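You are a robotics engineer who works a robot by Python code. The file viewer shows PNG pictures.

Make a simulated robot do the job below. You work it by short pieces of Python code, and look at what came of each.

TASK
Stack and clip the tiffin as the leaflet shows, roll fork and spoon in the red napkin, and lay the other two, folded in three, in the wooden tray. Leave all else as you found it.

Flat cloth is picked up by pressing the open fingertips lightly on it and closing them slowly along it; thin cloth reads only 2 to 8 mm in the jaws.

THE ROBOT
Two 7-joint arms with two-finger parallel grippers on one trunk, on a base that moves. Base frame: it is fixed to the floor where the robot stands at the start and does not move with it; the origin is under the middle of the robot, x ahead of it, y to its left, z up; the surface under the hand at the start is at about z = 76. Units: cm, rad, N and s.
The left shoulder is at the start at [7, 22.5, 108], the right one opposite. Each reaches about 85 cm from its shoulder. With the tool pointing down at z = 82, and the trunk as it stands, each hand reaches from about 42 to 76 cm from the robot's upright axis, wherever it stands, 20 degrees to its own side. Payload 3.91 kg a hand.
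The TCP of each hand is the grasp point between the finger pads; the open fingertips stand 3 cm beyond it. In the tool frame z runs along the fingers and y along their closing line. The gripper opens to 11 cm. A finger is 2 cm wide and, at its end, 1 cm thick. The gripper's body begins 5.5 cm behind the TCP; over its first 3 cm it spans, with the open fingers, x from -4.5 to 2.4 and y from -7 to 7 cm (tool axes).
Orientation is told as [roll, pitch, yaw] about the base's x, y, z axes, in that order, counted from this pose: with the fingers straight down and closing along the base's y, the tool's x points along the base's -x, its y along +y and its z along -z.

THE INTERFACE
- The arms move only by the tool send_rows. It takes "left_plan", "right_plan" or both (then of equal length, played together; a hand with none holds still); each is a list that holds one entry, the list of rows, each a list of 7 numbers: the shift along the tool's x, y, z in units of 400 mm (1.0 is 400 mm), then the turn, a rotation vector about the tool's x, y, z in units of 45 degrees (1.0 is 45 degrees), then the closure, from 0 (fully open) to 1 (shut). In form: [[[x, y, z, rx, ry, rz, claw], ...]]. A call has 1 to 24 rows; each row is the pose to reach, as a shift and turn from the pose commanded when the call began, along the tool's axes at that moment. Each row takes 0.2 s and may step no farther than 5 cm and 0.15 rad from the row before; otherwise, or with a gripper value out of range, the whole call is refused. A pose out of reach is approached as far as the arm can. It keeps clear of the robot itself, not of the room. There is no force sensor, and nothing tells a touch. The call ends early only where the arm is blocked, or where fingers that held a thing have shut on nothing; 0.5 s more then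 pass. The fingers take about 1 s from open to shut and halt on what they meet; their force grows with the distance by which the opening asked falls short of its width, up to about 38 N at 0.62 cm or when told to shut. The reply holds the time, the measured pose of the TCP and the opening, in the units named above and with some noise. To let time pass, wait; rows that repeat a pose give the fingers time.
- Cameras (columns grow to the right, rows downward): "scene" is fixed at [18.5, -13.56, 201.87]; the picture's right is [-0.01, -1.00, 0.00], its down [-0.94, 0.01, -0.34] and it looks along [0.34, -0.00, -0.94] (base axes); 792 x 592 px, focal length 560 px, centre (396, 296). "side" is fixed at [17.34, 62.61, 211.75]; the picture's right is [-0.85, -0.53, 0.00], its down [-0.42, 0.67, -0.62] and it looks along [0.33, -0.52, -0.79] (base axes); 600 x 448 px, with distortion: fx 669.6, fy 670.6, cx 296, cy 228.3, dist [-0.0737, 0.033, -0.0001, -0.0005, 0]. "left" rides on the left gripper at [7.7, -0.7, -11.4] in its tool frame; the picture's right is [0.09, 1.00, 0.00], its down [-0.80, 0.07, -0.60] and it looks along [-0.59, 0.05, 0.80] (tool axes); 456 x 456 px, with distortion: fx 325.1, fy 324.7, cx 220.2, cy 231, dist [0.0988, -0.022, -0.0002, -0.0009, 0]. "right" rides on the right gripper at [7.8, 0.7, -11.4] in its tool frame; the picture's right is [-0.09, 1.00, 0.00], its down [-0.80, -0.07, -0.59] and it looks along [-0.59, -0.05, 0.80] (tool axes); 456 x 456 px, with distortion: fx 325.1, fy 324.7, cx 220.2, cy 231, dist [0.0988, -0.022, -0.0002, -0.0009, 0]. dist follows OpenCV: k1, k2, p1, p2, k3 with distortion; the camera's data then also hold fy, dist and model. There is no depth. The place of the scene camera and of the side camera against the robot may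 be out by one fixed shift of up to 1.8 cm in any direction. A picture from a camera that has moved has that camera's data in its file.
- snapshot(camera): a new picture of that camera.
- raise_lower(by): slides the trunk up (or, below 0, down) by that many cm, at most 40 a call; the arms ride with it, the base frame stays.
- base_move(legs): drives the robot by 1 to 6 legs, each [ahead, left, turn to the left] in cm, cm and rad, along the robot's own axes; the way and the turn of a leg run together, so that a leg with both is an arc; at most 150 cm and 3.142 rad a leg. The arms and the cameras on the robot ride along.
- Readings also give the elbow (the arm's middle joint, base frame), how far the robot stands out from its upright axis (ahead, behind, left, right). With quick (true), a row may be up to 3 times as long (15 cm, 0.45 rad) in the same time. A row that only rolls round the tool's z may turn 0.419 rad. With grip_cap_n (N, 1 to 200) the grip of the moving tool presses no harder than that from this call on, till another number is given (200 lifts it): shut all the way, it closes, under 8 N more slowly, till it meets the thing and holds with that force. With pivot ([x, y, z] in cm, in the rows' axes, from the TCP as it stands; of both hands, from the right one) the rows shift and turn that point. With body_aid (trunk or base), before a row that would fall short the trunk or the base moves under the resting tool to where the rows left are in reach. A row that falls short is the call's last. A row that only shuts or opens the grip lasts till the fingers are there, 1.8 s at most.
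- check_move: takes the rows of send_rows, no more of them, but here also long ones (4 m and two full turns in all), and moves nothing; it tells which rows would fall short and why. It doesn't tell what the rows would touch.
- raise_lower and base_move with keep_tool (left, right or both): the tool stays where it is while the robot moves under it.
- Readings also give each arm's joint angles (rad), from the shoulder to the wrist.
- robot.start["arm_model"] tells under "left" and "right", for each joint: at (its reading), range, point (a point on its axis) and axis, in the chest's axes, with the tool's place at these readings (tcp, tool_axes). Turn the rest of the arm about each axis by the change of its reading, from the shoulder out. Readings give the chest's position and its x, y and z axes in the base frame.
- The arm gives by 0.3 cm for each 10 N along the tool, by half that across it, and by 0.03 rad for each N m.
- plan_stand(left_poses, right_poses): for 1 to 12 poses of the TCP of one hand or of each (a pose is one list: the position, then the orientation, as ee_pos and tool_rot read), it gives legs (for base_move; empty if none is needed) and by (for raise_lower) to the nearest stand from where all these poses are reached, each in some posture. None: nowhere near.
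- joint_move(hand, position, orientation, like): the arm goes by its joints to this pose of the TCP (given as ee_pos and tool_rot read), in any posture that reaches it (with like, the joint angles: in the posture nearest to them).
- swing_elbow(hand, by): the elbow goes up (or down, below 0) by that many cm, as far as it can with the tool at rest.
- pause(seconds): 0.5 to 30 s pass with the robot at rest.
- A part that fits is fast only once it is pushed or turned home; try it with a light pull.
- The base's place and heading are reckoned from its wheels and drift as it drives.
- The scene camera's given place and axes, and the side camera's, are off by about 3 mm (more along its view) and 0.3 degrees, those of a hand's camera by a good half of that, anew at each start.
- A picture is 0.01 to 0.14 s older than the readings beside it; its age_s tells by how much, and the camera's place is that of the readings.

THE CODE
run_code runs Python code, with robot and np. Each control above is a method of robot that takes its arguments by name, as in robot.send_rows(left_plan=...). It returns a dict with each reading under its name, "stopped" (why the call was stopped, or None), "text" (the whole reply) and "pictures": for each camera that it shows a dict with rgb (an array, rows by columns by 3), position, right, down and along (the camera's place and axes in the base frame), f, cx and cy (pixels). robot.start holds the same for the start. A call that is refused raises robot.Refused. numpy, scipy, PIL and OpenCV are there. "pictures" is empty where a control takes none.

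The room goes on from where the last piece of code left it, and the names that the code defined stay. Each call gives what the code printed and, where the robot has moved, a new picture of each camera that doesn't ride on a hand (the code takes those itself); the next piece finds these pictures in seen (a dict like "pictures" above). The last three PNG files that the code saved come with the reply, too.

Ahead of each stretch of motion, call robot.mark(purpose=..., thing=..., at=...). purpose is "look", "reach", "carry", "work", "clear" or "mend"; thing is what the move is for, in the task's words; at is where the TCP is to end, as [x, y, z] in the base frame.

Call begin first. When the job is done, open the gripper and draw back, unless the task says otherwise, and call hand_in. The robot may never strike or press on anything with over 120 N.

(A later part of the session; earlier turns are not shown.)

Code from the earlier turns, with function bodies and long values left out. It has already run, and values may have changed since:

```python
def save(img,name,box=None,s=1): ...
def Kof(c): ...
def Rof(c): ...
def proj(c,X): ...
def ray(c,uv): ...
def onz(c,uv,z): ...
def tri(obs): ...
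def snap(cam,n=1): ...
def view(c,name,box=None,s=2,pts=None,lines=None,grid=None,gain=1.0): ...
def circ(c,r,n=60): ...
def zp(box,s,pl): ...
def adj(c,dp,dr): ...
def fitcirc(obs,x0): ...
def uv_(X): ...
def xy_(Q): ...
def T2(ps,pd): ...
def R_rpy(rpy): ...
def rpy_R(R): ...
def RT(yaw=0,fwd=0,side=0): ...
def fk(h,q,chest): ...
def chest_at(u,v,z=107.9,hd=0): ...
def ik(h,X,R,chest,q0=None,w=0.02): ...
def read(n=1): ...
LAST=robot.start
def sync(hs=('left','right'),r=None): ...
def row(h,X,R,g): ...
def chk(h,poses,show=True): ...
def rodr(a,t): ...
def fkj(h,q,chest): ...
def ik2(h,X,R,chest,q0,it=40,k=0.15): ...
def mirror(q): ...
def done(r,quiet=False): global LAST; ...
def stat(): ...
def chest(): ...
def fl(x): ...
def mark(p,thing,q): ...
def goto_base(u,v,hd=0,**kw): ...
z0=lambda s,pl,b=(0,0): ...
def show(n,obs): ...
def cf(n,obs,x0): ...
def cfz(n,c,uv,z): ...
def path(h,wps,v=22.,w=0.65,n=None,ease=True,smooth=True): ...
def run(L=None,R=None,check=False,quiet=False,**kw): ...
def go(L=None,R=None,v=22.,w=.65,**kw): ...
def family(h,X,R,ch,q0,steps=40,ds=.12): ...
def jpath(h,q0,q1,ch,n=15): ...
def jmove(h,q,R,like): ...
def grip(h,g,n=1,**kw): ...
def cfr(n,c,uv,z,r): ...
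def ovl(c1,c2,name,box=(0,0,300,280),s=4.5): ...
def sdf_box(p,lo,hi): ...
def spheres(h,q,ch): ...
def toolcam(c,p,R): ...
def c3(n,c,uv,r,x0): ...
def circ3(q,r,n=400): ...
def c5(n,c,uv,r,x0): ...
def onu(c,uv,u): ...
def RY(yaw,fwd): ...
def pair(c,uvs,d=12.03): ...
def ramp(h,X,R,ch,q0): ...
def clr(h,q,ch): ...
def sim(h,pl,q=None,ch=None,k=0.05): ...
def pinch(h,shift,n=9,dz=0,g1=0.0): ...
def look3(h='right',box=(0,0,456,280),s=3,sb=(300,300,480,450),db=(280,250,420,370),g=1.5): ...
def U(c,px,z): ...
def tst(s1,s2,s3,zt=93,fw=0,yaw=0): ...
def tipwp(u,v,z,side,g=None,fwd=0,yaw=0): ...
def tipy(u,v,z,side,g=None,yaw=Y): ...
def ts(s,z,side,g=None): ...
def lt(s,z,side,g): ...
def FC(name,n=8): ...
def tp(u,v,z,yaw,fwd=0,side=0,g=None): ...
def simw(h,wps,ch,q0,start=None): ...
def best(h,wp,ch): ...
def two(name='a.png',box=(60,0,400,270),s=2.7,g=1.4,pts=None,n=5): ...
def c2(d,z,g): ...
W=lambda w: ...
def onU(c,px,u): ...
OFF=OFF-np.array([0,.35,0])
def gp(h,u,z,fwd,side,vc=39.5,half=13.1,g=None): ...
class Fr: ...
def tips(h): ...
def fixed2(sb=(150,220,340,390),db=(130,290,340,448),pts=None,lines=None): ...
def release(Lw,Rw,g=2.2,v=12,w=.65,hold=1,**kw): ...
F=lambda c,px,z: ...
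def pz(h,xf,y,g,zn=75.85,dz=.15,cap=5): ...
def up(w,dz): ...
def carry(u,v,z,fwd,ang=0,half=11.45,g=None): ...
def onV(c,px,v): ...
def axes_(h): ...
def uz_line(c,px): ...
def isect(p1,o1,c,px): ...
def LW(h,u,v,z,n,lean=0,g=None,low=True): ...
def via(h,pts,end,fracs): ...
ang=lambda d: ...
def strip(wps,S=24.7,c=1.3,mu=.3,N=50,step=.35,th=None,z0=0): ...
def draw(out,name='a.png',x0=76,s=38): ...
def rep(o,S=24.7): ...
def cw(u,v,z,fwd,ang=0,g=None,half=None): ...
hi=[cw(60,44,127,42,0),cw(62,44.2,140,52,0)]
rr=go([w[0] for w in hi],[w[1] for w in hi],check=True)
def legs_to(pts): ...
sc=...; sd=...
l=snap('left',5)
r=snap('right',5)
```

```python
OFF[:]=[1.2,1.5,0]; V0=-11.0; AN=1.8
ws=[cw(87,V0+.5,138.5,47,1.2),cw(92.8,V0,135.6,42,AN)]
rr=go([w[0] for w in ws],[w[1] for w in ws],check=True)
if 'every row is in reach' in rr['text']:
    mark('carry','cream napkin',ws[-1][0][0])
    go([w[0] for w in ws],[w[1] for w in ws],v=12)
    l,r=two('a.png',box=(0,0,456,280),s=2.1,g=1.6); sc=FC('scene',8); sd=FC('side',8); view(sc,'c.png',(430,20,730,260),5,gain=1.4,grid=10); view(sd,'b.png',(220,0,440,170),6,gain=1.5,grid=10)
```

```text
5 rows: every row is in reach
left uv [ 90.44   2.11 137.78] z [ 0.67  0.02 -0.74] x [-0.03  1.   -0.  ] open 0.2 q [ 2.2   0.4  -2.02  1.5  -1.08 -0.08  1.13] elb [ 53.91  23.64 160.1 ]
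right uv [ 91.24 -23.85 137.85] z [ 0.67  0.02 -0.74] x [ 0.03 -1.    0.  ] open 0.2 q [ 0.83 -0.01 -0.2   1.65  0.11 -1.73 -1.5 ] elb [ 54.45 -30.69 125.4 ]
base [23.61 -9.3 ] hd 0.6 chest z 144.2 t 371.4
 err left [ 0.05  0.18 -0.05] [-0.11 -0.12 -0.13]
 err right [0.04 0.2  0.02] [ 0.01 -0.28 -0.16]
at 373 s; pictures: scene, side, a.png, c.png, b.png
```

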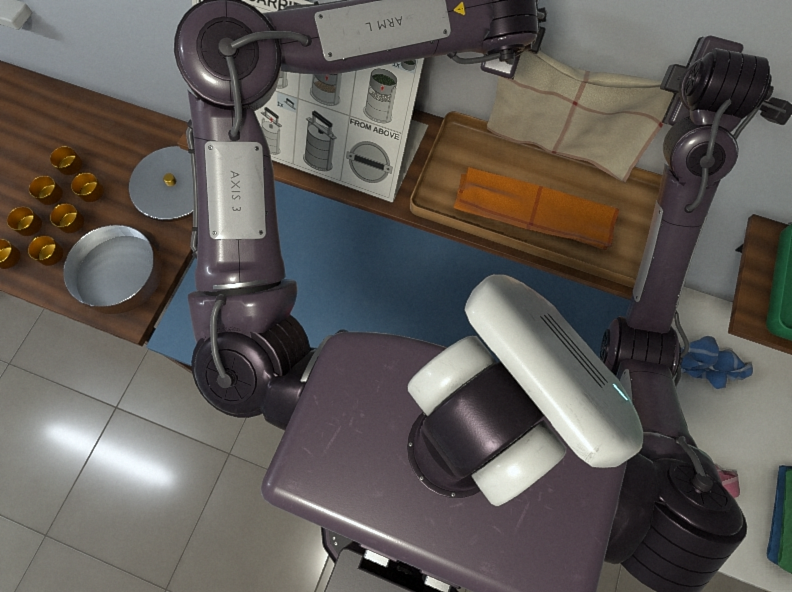

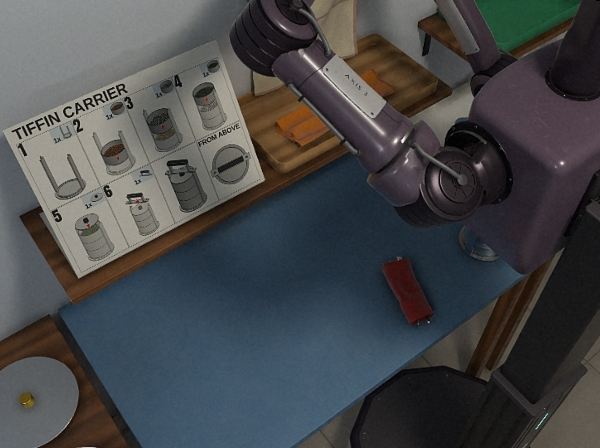

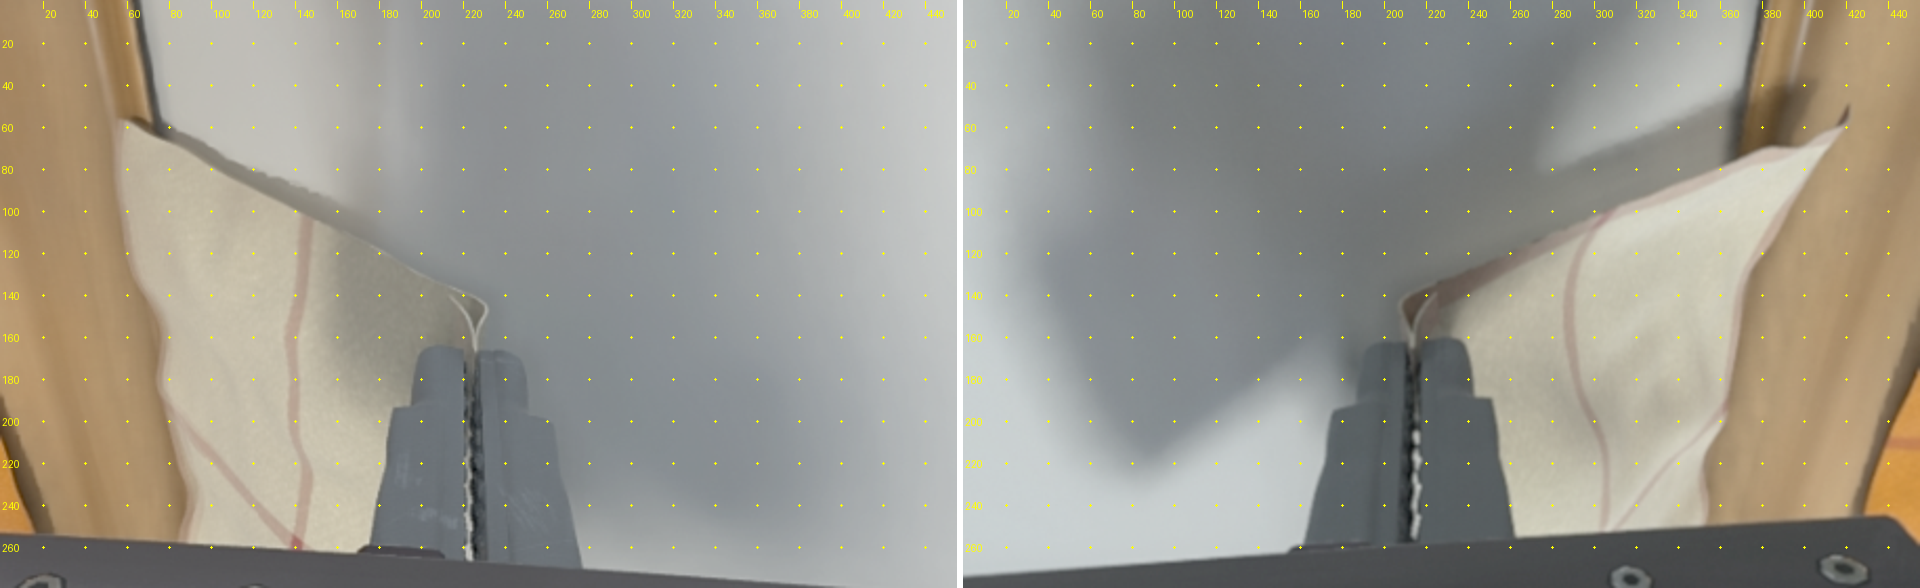

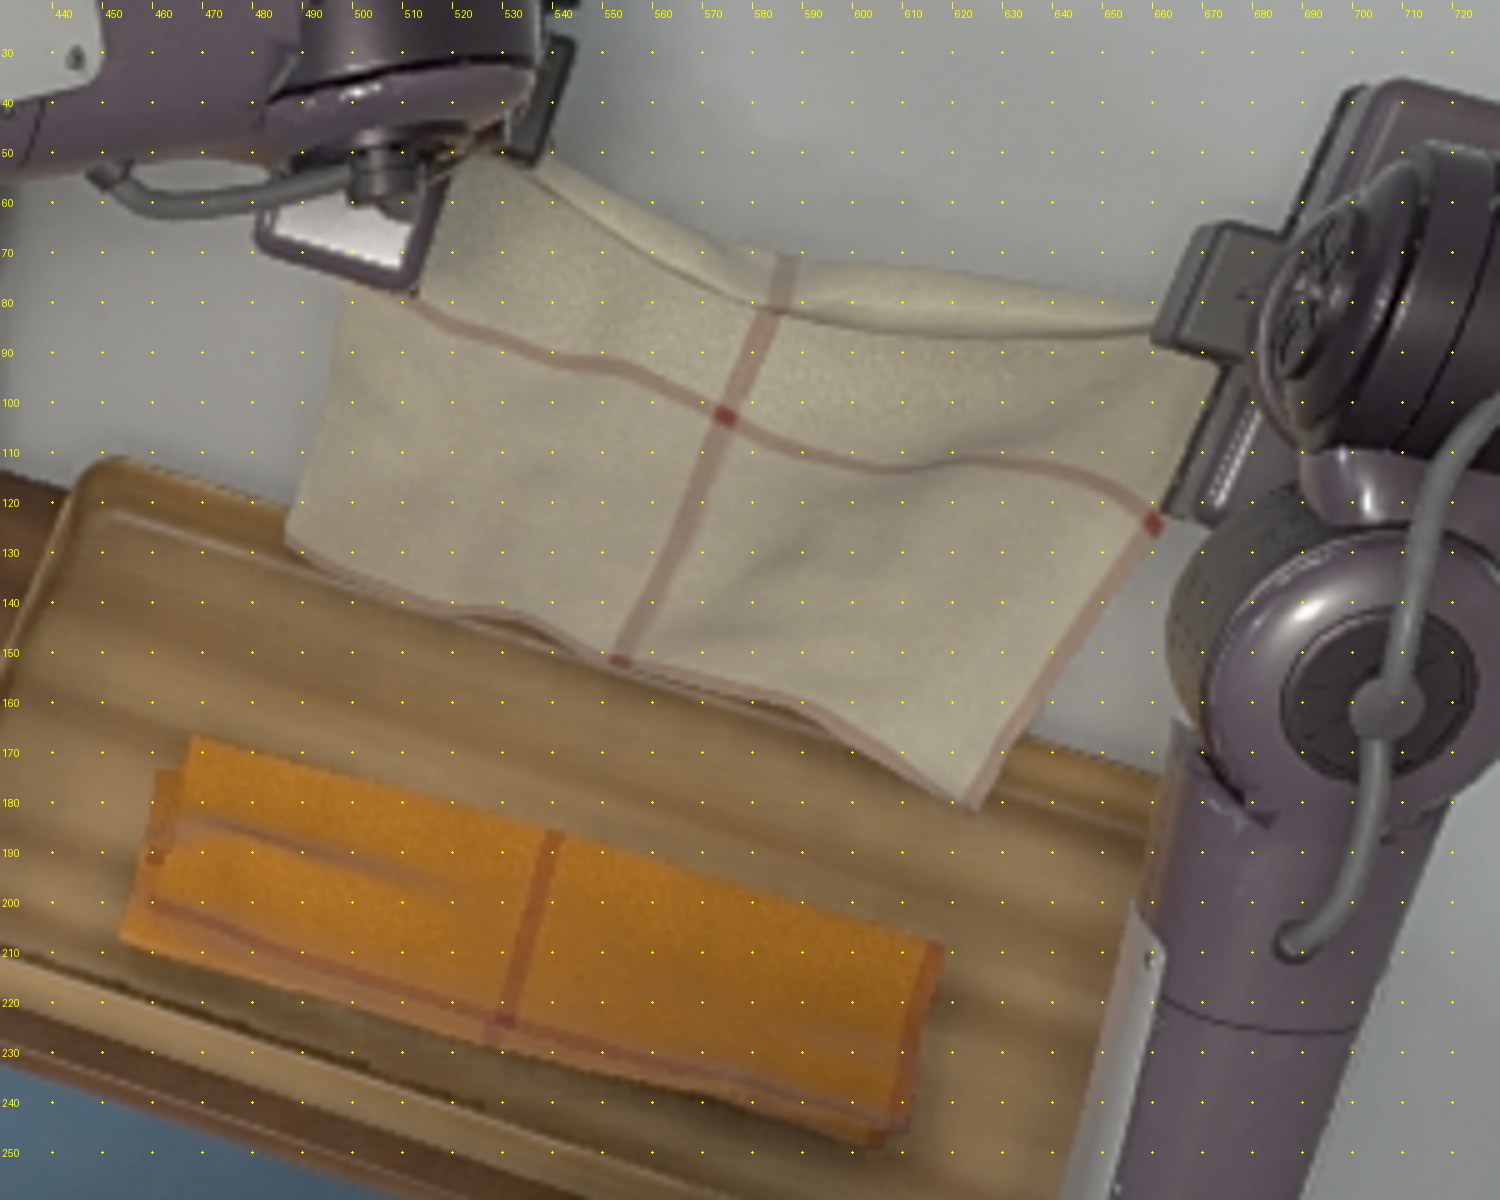

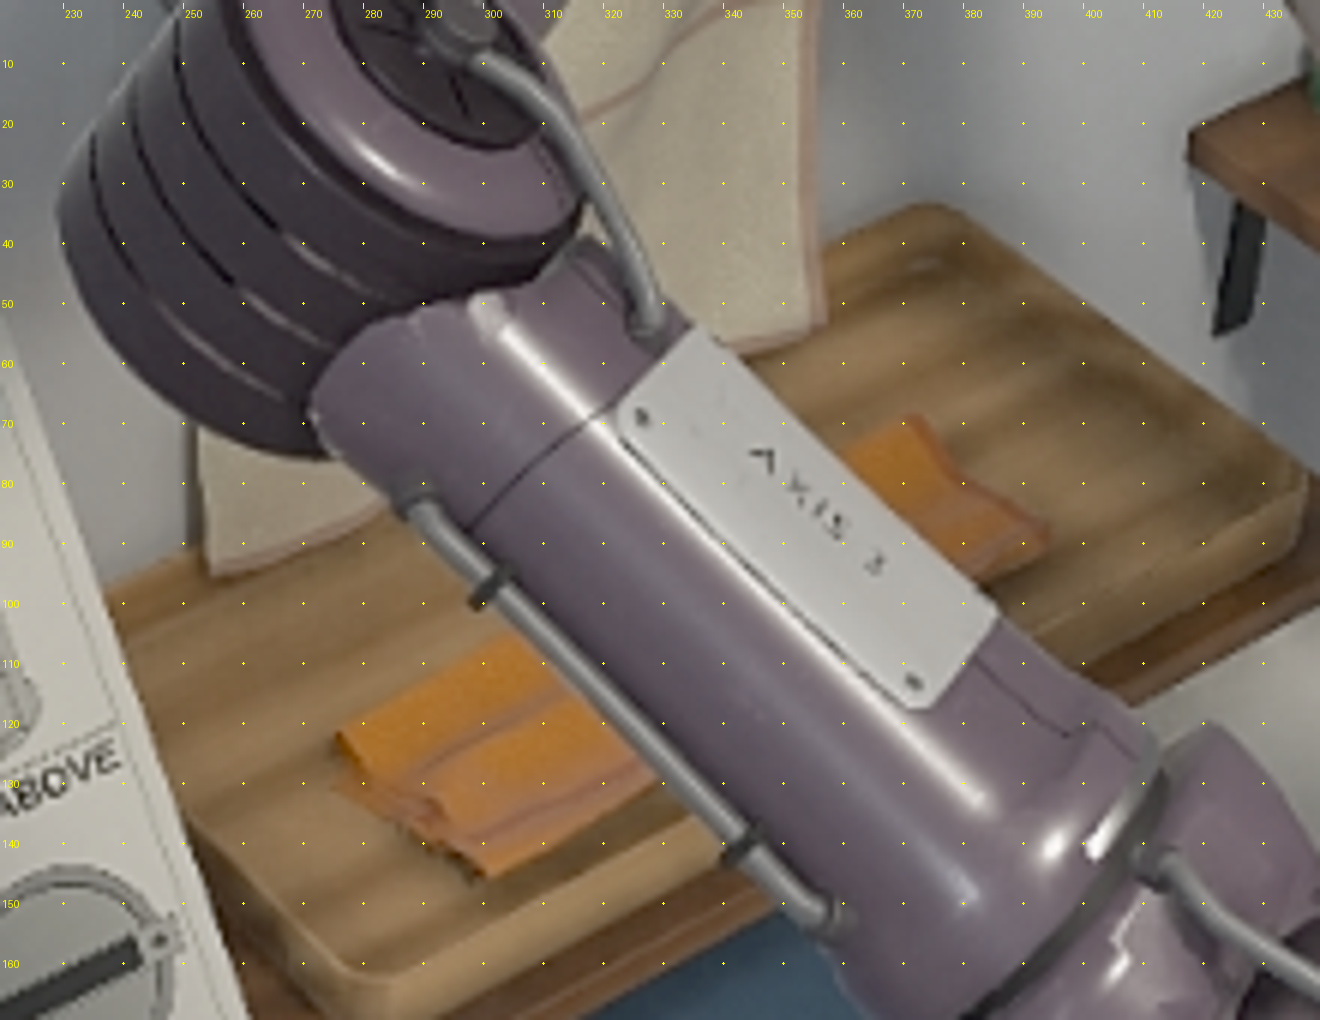

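```python
for nm,obs in [('BL',[(l,(55,56)),(sc,(486.5,128)),(sd,(254.5,95.5))]),('BR',[(r,(421,49)),(sc,(625,182)),(sd,(357,53.5))]),('stripe end',[(l,(76,185)),(r,(364,190)),(sc,(553.5,152.5))]),('centre',[(l,(140,258)),(sc,(574.5,103))])]:
    X,e=tri(obs); print(nm,uv_(X).round(1),e)
# strip model with heights over the tray floor
def trial(wps,show=False,**kw):
    out=strip(wps,**kw)
    if show: draw(out)
    return out
P1=[(92.8,26.4,42),(92.6,25.6,42),(90.6,24.4,42),(88,22.7,41),(85.2,20.0,40),(83,17.3,38)]
for c_ in (1.0,1.3,1.8):
  for mu in (.15,.3,.6):
    s_=''
    for S in (24.2,24.8,25.4):
        o=trial(P1,S=S,c=c_,mu=mu); s_+=' | '+str(rep(o[-1],S))
    print(c_,mu,s_)
trial(P1,True,S=24.8);
```

```text
BL [ 94.4   3.3 111.3] [array([-0.1, -1.8]), array([0.3, 0.5]), array([ 0.1, -0.4])]
BR [ 92.5 -25.1 110.9] [array([2.5, 1.6]), array([2.3, 0.2]), array([-1.4,  0.3])]
stripe end [ 94.6 -10.4 109.9] [array([ 0.5, -0. ]), array([0.2, 0.1]), array([-0. ,  0.1])]
centre [ 93.5 -10.1 125.7] [array([-0.6, -0.2]), array([ 0.2, -0.3])]
1.0 0.15  | ('edge 90.4', ['x 82.8 s 9.2 z 2.3']) | ('edge 91.4', []) | ('edge 92.2', [])
1.0 0.3  | ('edge 90.4', ['x 82.8 s 9.2 z 2.3']) | ('edge 91.5', []) | ('edge 92.3', [])
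1.0 0.6  | ('edge 90.4', ['x 82.8 s 9.2 z 2.3']) | ('edge 91.5', []) | ('edge 92.4', [])
1.3 0.15  | ('edge 90.6', ['x 82.8 s 9.7 z 2.8']) | ('edge 91.6', []) | ('edge 92.4', [])
1.3 0.3  | ('edge 90.5', ['x 82.7 s 9.7 z 2.8']) | ('edge 91.6', []) | ('edge 92.4', [])
1.3 0.6  | ('edge 90.5', ['x 82.7 s 9.7 z 2.8']) | ('edge 91.6', []) | ('edge 92.5', [])
1.8 0.15  | ('edge 90.9', []) | ('edge 91.9', []) | ('edge 92.7', [])
1.8 0.3  | ('edge 90.7', []) | ('edge 91.8', []) | ('edge 92.7', [])
1.8 0.6  | ('edge 90.6', []) | ('edge 91.8', []) | ('edge 92.6', [])
at 373 s; pictures: a.png
```

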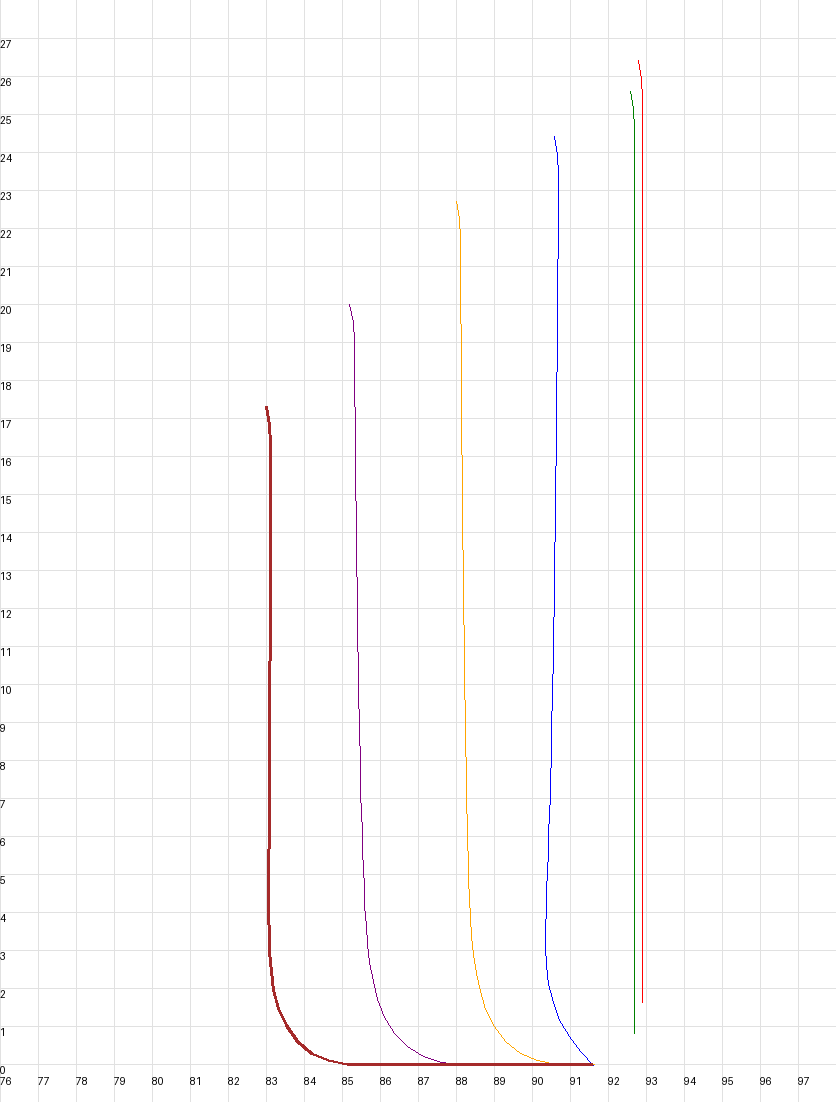

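```python
Z0=109.2
def Zw(u,z,f,g=None,ang=None): return cw(u,V0,Z0+z,f,AN if ang is None else ang,g)
ws=[Zw(90.8,25.1,40),Zw(88.4,23.3,37),Zw(86.2,21.1,33),Zw(84.4,19.1,30)]
rr=go([w[0] for w in ws],[w[1] for w in ws],check=True)
if 'every row is in reach' in rr['text']:
    mark('work','cream napkin',ws[-1][0][0])
    go([w[0] for w in ws],[w[1] for w in ws],v=8,w=.4)
    l,r=two('a.png',g=1.6); sc=FC('scene',8); sd=FC('side',8); view(sc,'c.png',(430,60,700,260),5,gain=1.4,grid=10); view(sd,'b.png',(220,0,440,170),6,gain=1.5,grid=10)
```

```text
4 rows: every row is in reach
left uv [ 82.45   2.17 130.9 ] z [ 0.5   0.01 -0.86] x [-0.03  1.   -0.  ] open 0.19 q [ 2.15  0.48 -2.    1.73 -1.17 -0.02  1.26] elb [ 53.81  25.85 158.7 ]
right uv [ 83.25 -23.85 130.97] z [ 0.5   0.01 -0.86] x [ 0.03 -1.   -0.  ] open 0.19 q [ 0.62  0.01 -0.22  1.86  0.1  -1.94 -1.46] elb [ 49.9  -31.37 120.9 ]
base [23.61 -9.3 ] hd 0.6 chest z 144.26 t 375.8
 err left [-0.04  0.22  0.  ] [-0.11 -0.2  -0.13]
 err right [-0.06  0.19  0.07] [ 0.01 -0.31 -0.16]
at 376 s; pictures: scene, side, a.png, c.png, b.png
```

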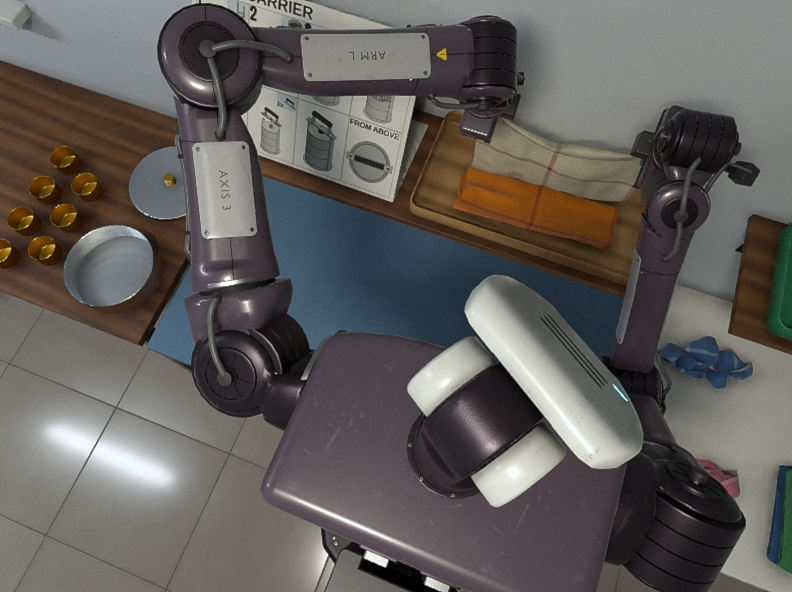

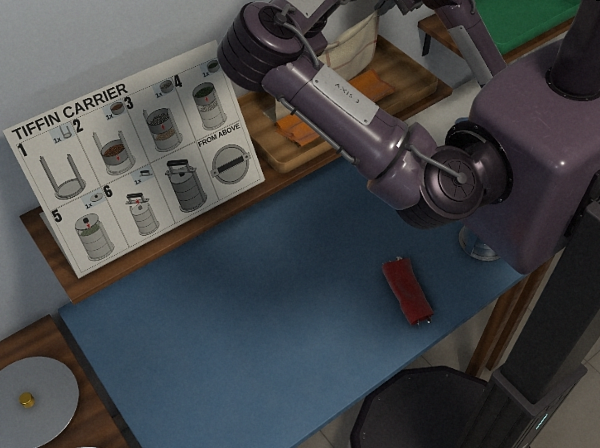

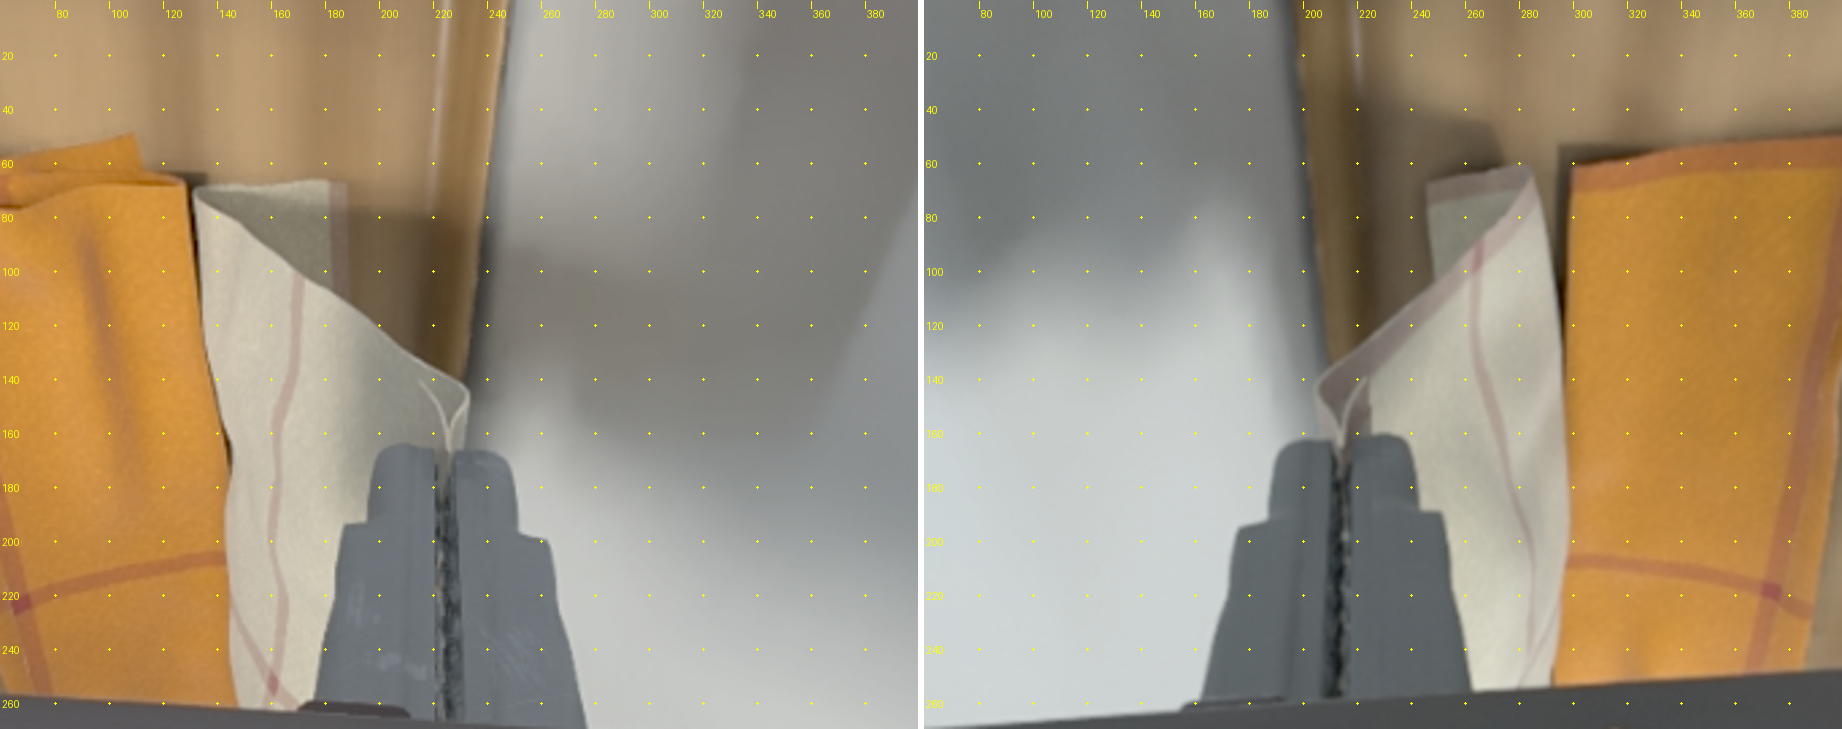

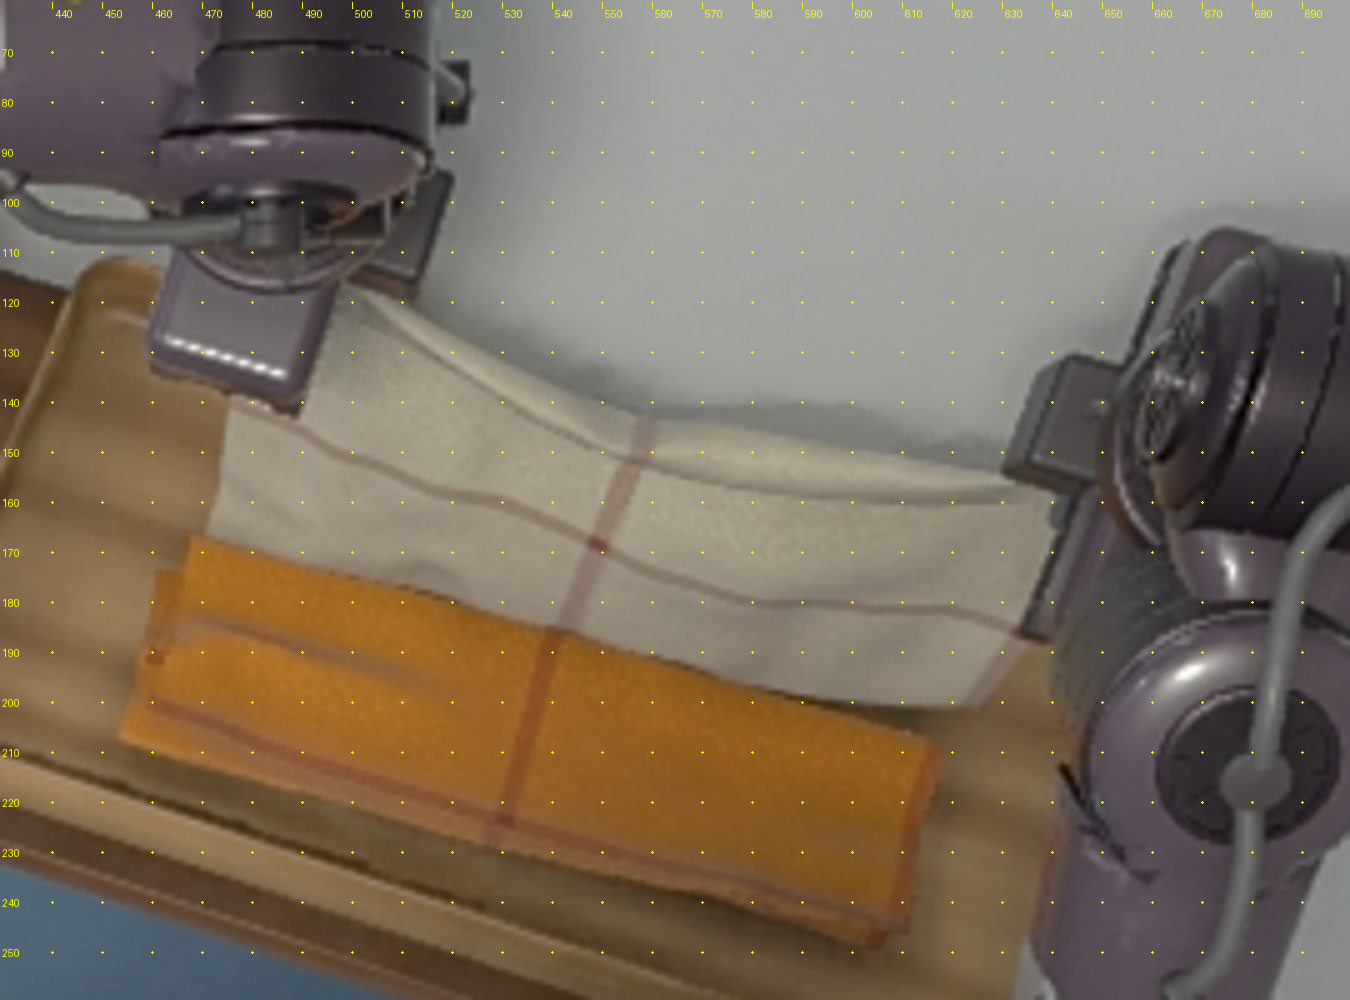

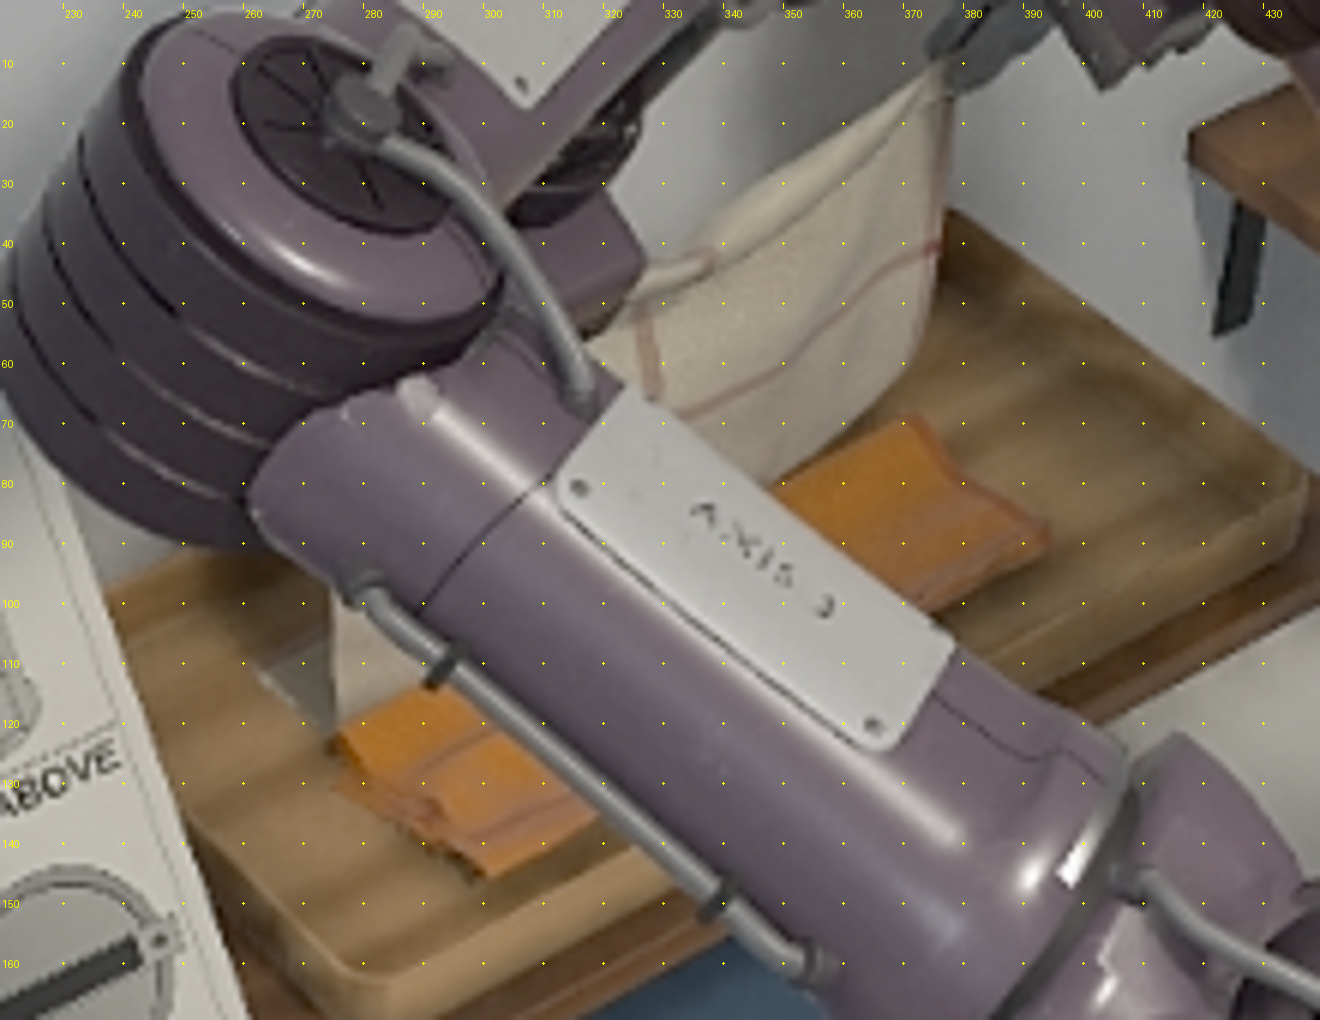

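```python
print('edge L',U(l,(188,66),109.35).round(1),'R',U(r,(245,68),109.35).round(1),'orange far L',U(l,(128,66),109.8).round(1),'R',U(r,(300,60),109.9).round(1))
X,e=tri([(l,(188,66)),(sd,(262,111))]); print('corner tri',uv_(X),e)
X,e=tri([(l,(160,253)),(sc,(549,168))]); print('centre',uv_(X),e)
X,e=tri([(r,(265,90)),(sd,(375,41)),(sc,(633,186))]); print('R stripe',uv_(X),e)
print(tips('left'),tips('right'))
P1=[(92.8,26.4,42),(90.8,25.1,40),(88.4,23.3,37),(86.2,21.1,33),(84.4,19.1,30)]
for S in (24.8,25.3): print(S,rep(trial(P1,S=S)[-1],S))
```

```text
edge L [[ 91.3   3.7 109.4]] R [[ 93.1 -24.7 109.4]] orange far L [[ 85.5   3.7 109.8]] R [[ 87.5 -25.6 109.9]]
corner tri [ 91.6    3.51 108.62] [array([-1.1,  1.1]), array([-0.6, -0.1])]
centre [ 84.71  -9.96 118.68] [array([-0.7, -0.3]), array([ 0.2, -0.3])]
R stripe [ 86.92 -25.14 117.86] [array([2.9, 2.9]), array([-1.7,  0.2]), array([2.9, 0.7])]
[ 83.96   2.2  128.31] [ 84.76 -23.81 128.38]
24.8 ('edge 90.7', ['x 84.1 s 8.4 z 2.7'])
25.3 ('edge 91.5', [])
at 376 s; pictures: none, as the robot has not moved
```

```python
P1=[(92.8,26.4,42),(91.2,25.1,40),(88.9,23.3,37),(86.8,21.1,33),(85.0,19.1,30)]
for nm,P2 in [('a',[(83.2,16.9,30),(82.8,15,30),(84.8,12.3,32),(88,9.2,34),(91.3,6.0,35),(91.6,4.6,33),(90.2,3.2,25),(87.6,2.0,12),(86.9,1.5,5),(87.2,.7,0)]),
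              ('b',[(83.2,16.9,30),(82.8,15,30),(84.8,12.0,32),(88,8.6,34),(91.3,5.5,35),(91.4,4.2,33),(90.0,3.0,25),(87.6,2.0,12),(86.9,1.5,5),(87.2,.7,0)])]:
  for c_ in (1.0,1.3,1.7):
    o=trial(P1+P2,show=(c_==1.3 and nm=='a'),S=24.7,c=c_,mu=.4)
    print(nm,c_,rep(o[4]),rep(o[9]),rep(o[-1]))
```

```text
a 1.0 ('edge 91.0', ['x 84.7 s 7.9 z 2.3']) ('edge 91.1', ['x 81.8 s 9.4 z 0.3']) ('edge 91.1', ['x 81.8 s 9.4 z 0.3', 'x 91.4 s 19.8 z 0.4'])
a 1.3 ('edge 91.1', ['x 84.6 s 8.4 z 2.8']) ('edge 91.2', ['x 81.9 s 9.4 z 0.3']) ('edge 91.2', ['x 81.9 s 9.4 z 0.3', 'x 91.3 s 19.8 z 0.5'])
a 1.7 ('edge 91.2', []) ('edge 91.4', ['x 82.2 s 9.4 z 0.6']) ('edge 91.4', ['x 82.2 s 9.4 z 0.5', 'x 91.2 s 19.8 z 0.6'])
b 1.0 ('edge 91.0', ['x 84.7 s 7.9 z 2.3']) ('edge 91.1', ['x 81.5 s 9.9 z 0.4']) ('edge 91.1', ['x 81.4 s 9.9 z 0.4', 'x 91.0 s 20.3 z 0.6'])
b 1.3 ('edge 91.1', ['x 84.6 s 8.4 z 2.8']) ('edge 91.2', ['x 81.6 s 9.9 z 0.5']) ('edge 91.2', ['x 81.6 s 9.9 z 0.5', 'x 90.9 s 20.3 z 0.7'])
b 1.7 ('edge 91.2', []) ('edge 91.4', ['x 81.9 s 9.9 z 0.7']) ('edge 91.4', ['x 81.8 s 9.9 z 0.7', 'x 90.9 s 20.3 z 0.7'])
at 376 s; pictures: a.png
```

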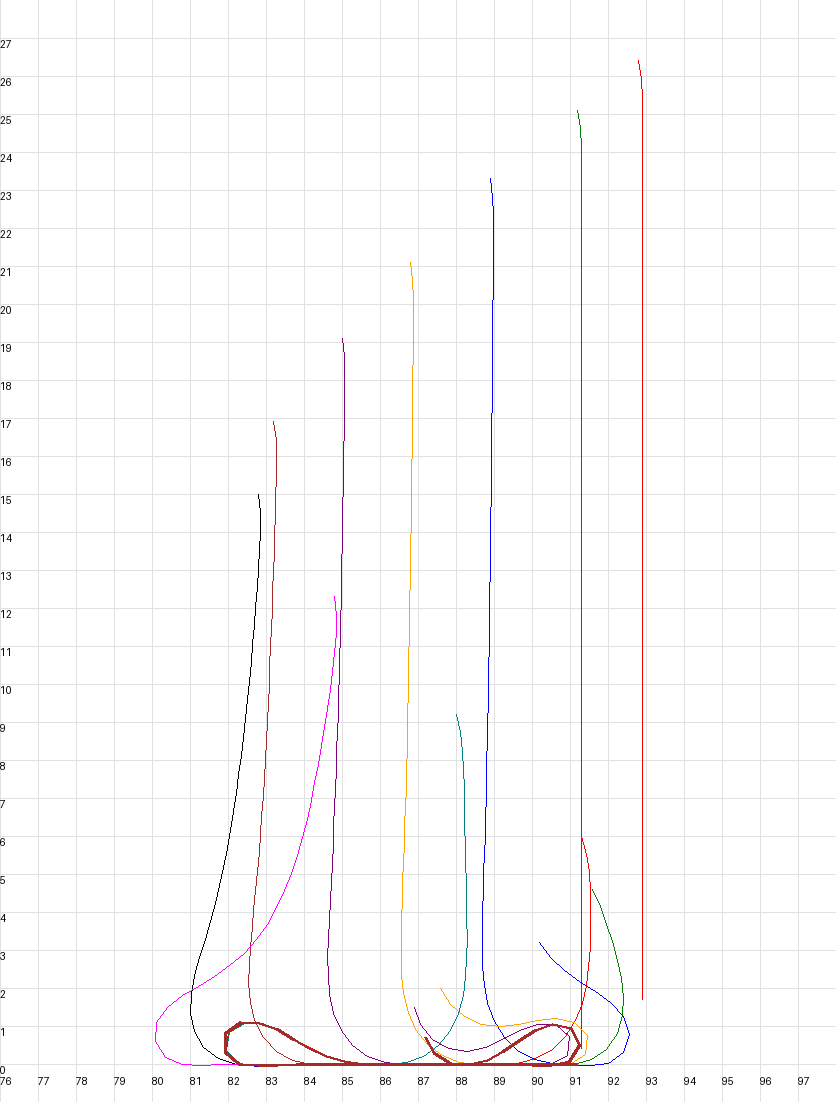

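```python
AN=3.0
ws=[Zw(82.8,17.1,32),Zw(82.5,15.3,33),Zw(84.5,12.6,33),Zw(87.6,9.5,33)]
rr=go([w[0] for w in ws],[w[1] for w in ws],check=True)
if 'every row is in reach' in rr['text']:
    mark('work','cream napkin',ws[-1][0][0])
    go([w[0] for w in ws],[w[1] for w in ws],v=8,w=.4)
    l,r=two('a.png',g=1.6); sc=FC('scene',8); sd=FC('side',8); view(sc,'c.png',(430,60,700,260),5,gain=1.4,grid=10); view(sd,'b.png',(220,0,440,170),6,gain=1.5,grid=10)
```

```text
4 rows: every row is in reach
left uv [ 85.31   2.11 121.23] z [ 0.54  0.03 -0.84] x [-0.05  1.    0.  ] open 0.19 q [ 1.96  0.42 -2.1   1.65 -1.   -0.22  1.25] elb [ 56.76  24.3  154.  ]
right uv [ 86.63 -23.8  121.3 ] z [ 0.55  0.03 -0.84] x [ 0.05 -1.    0.  ] open 0.19 q [ 0.46  0.01 -0.2   1.75  0.08 -1.62 -1.48] elb [ 46.   -31.27 118.21]
base [23.61 -9.3 ] hd 0.6 chest z 144.2 t 378.2
 err left [0.03 0.21 0.01] [0.11 0.12 0.04]
 err right [-0.02  0.27  0.08] [-0.11 -0.12 -0.05]
at 378 s; pictures: scene, side, a.png, c.png, b.png
```

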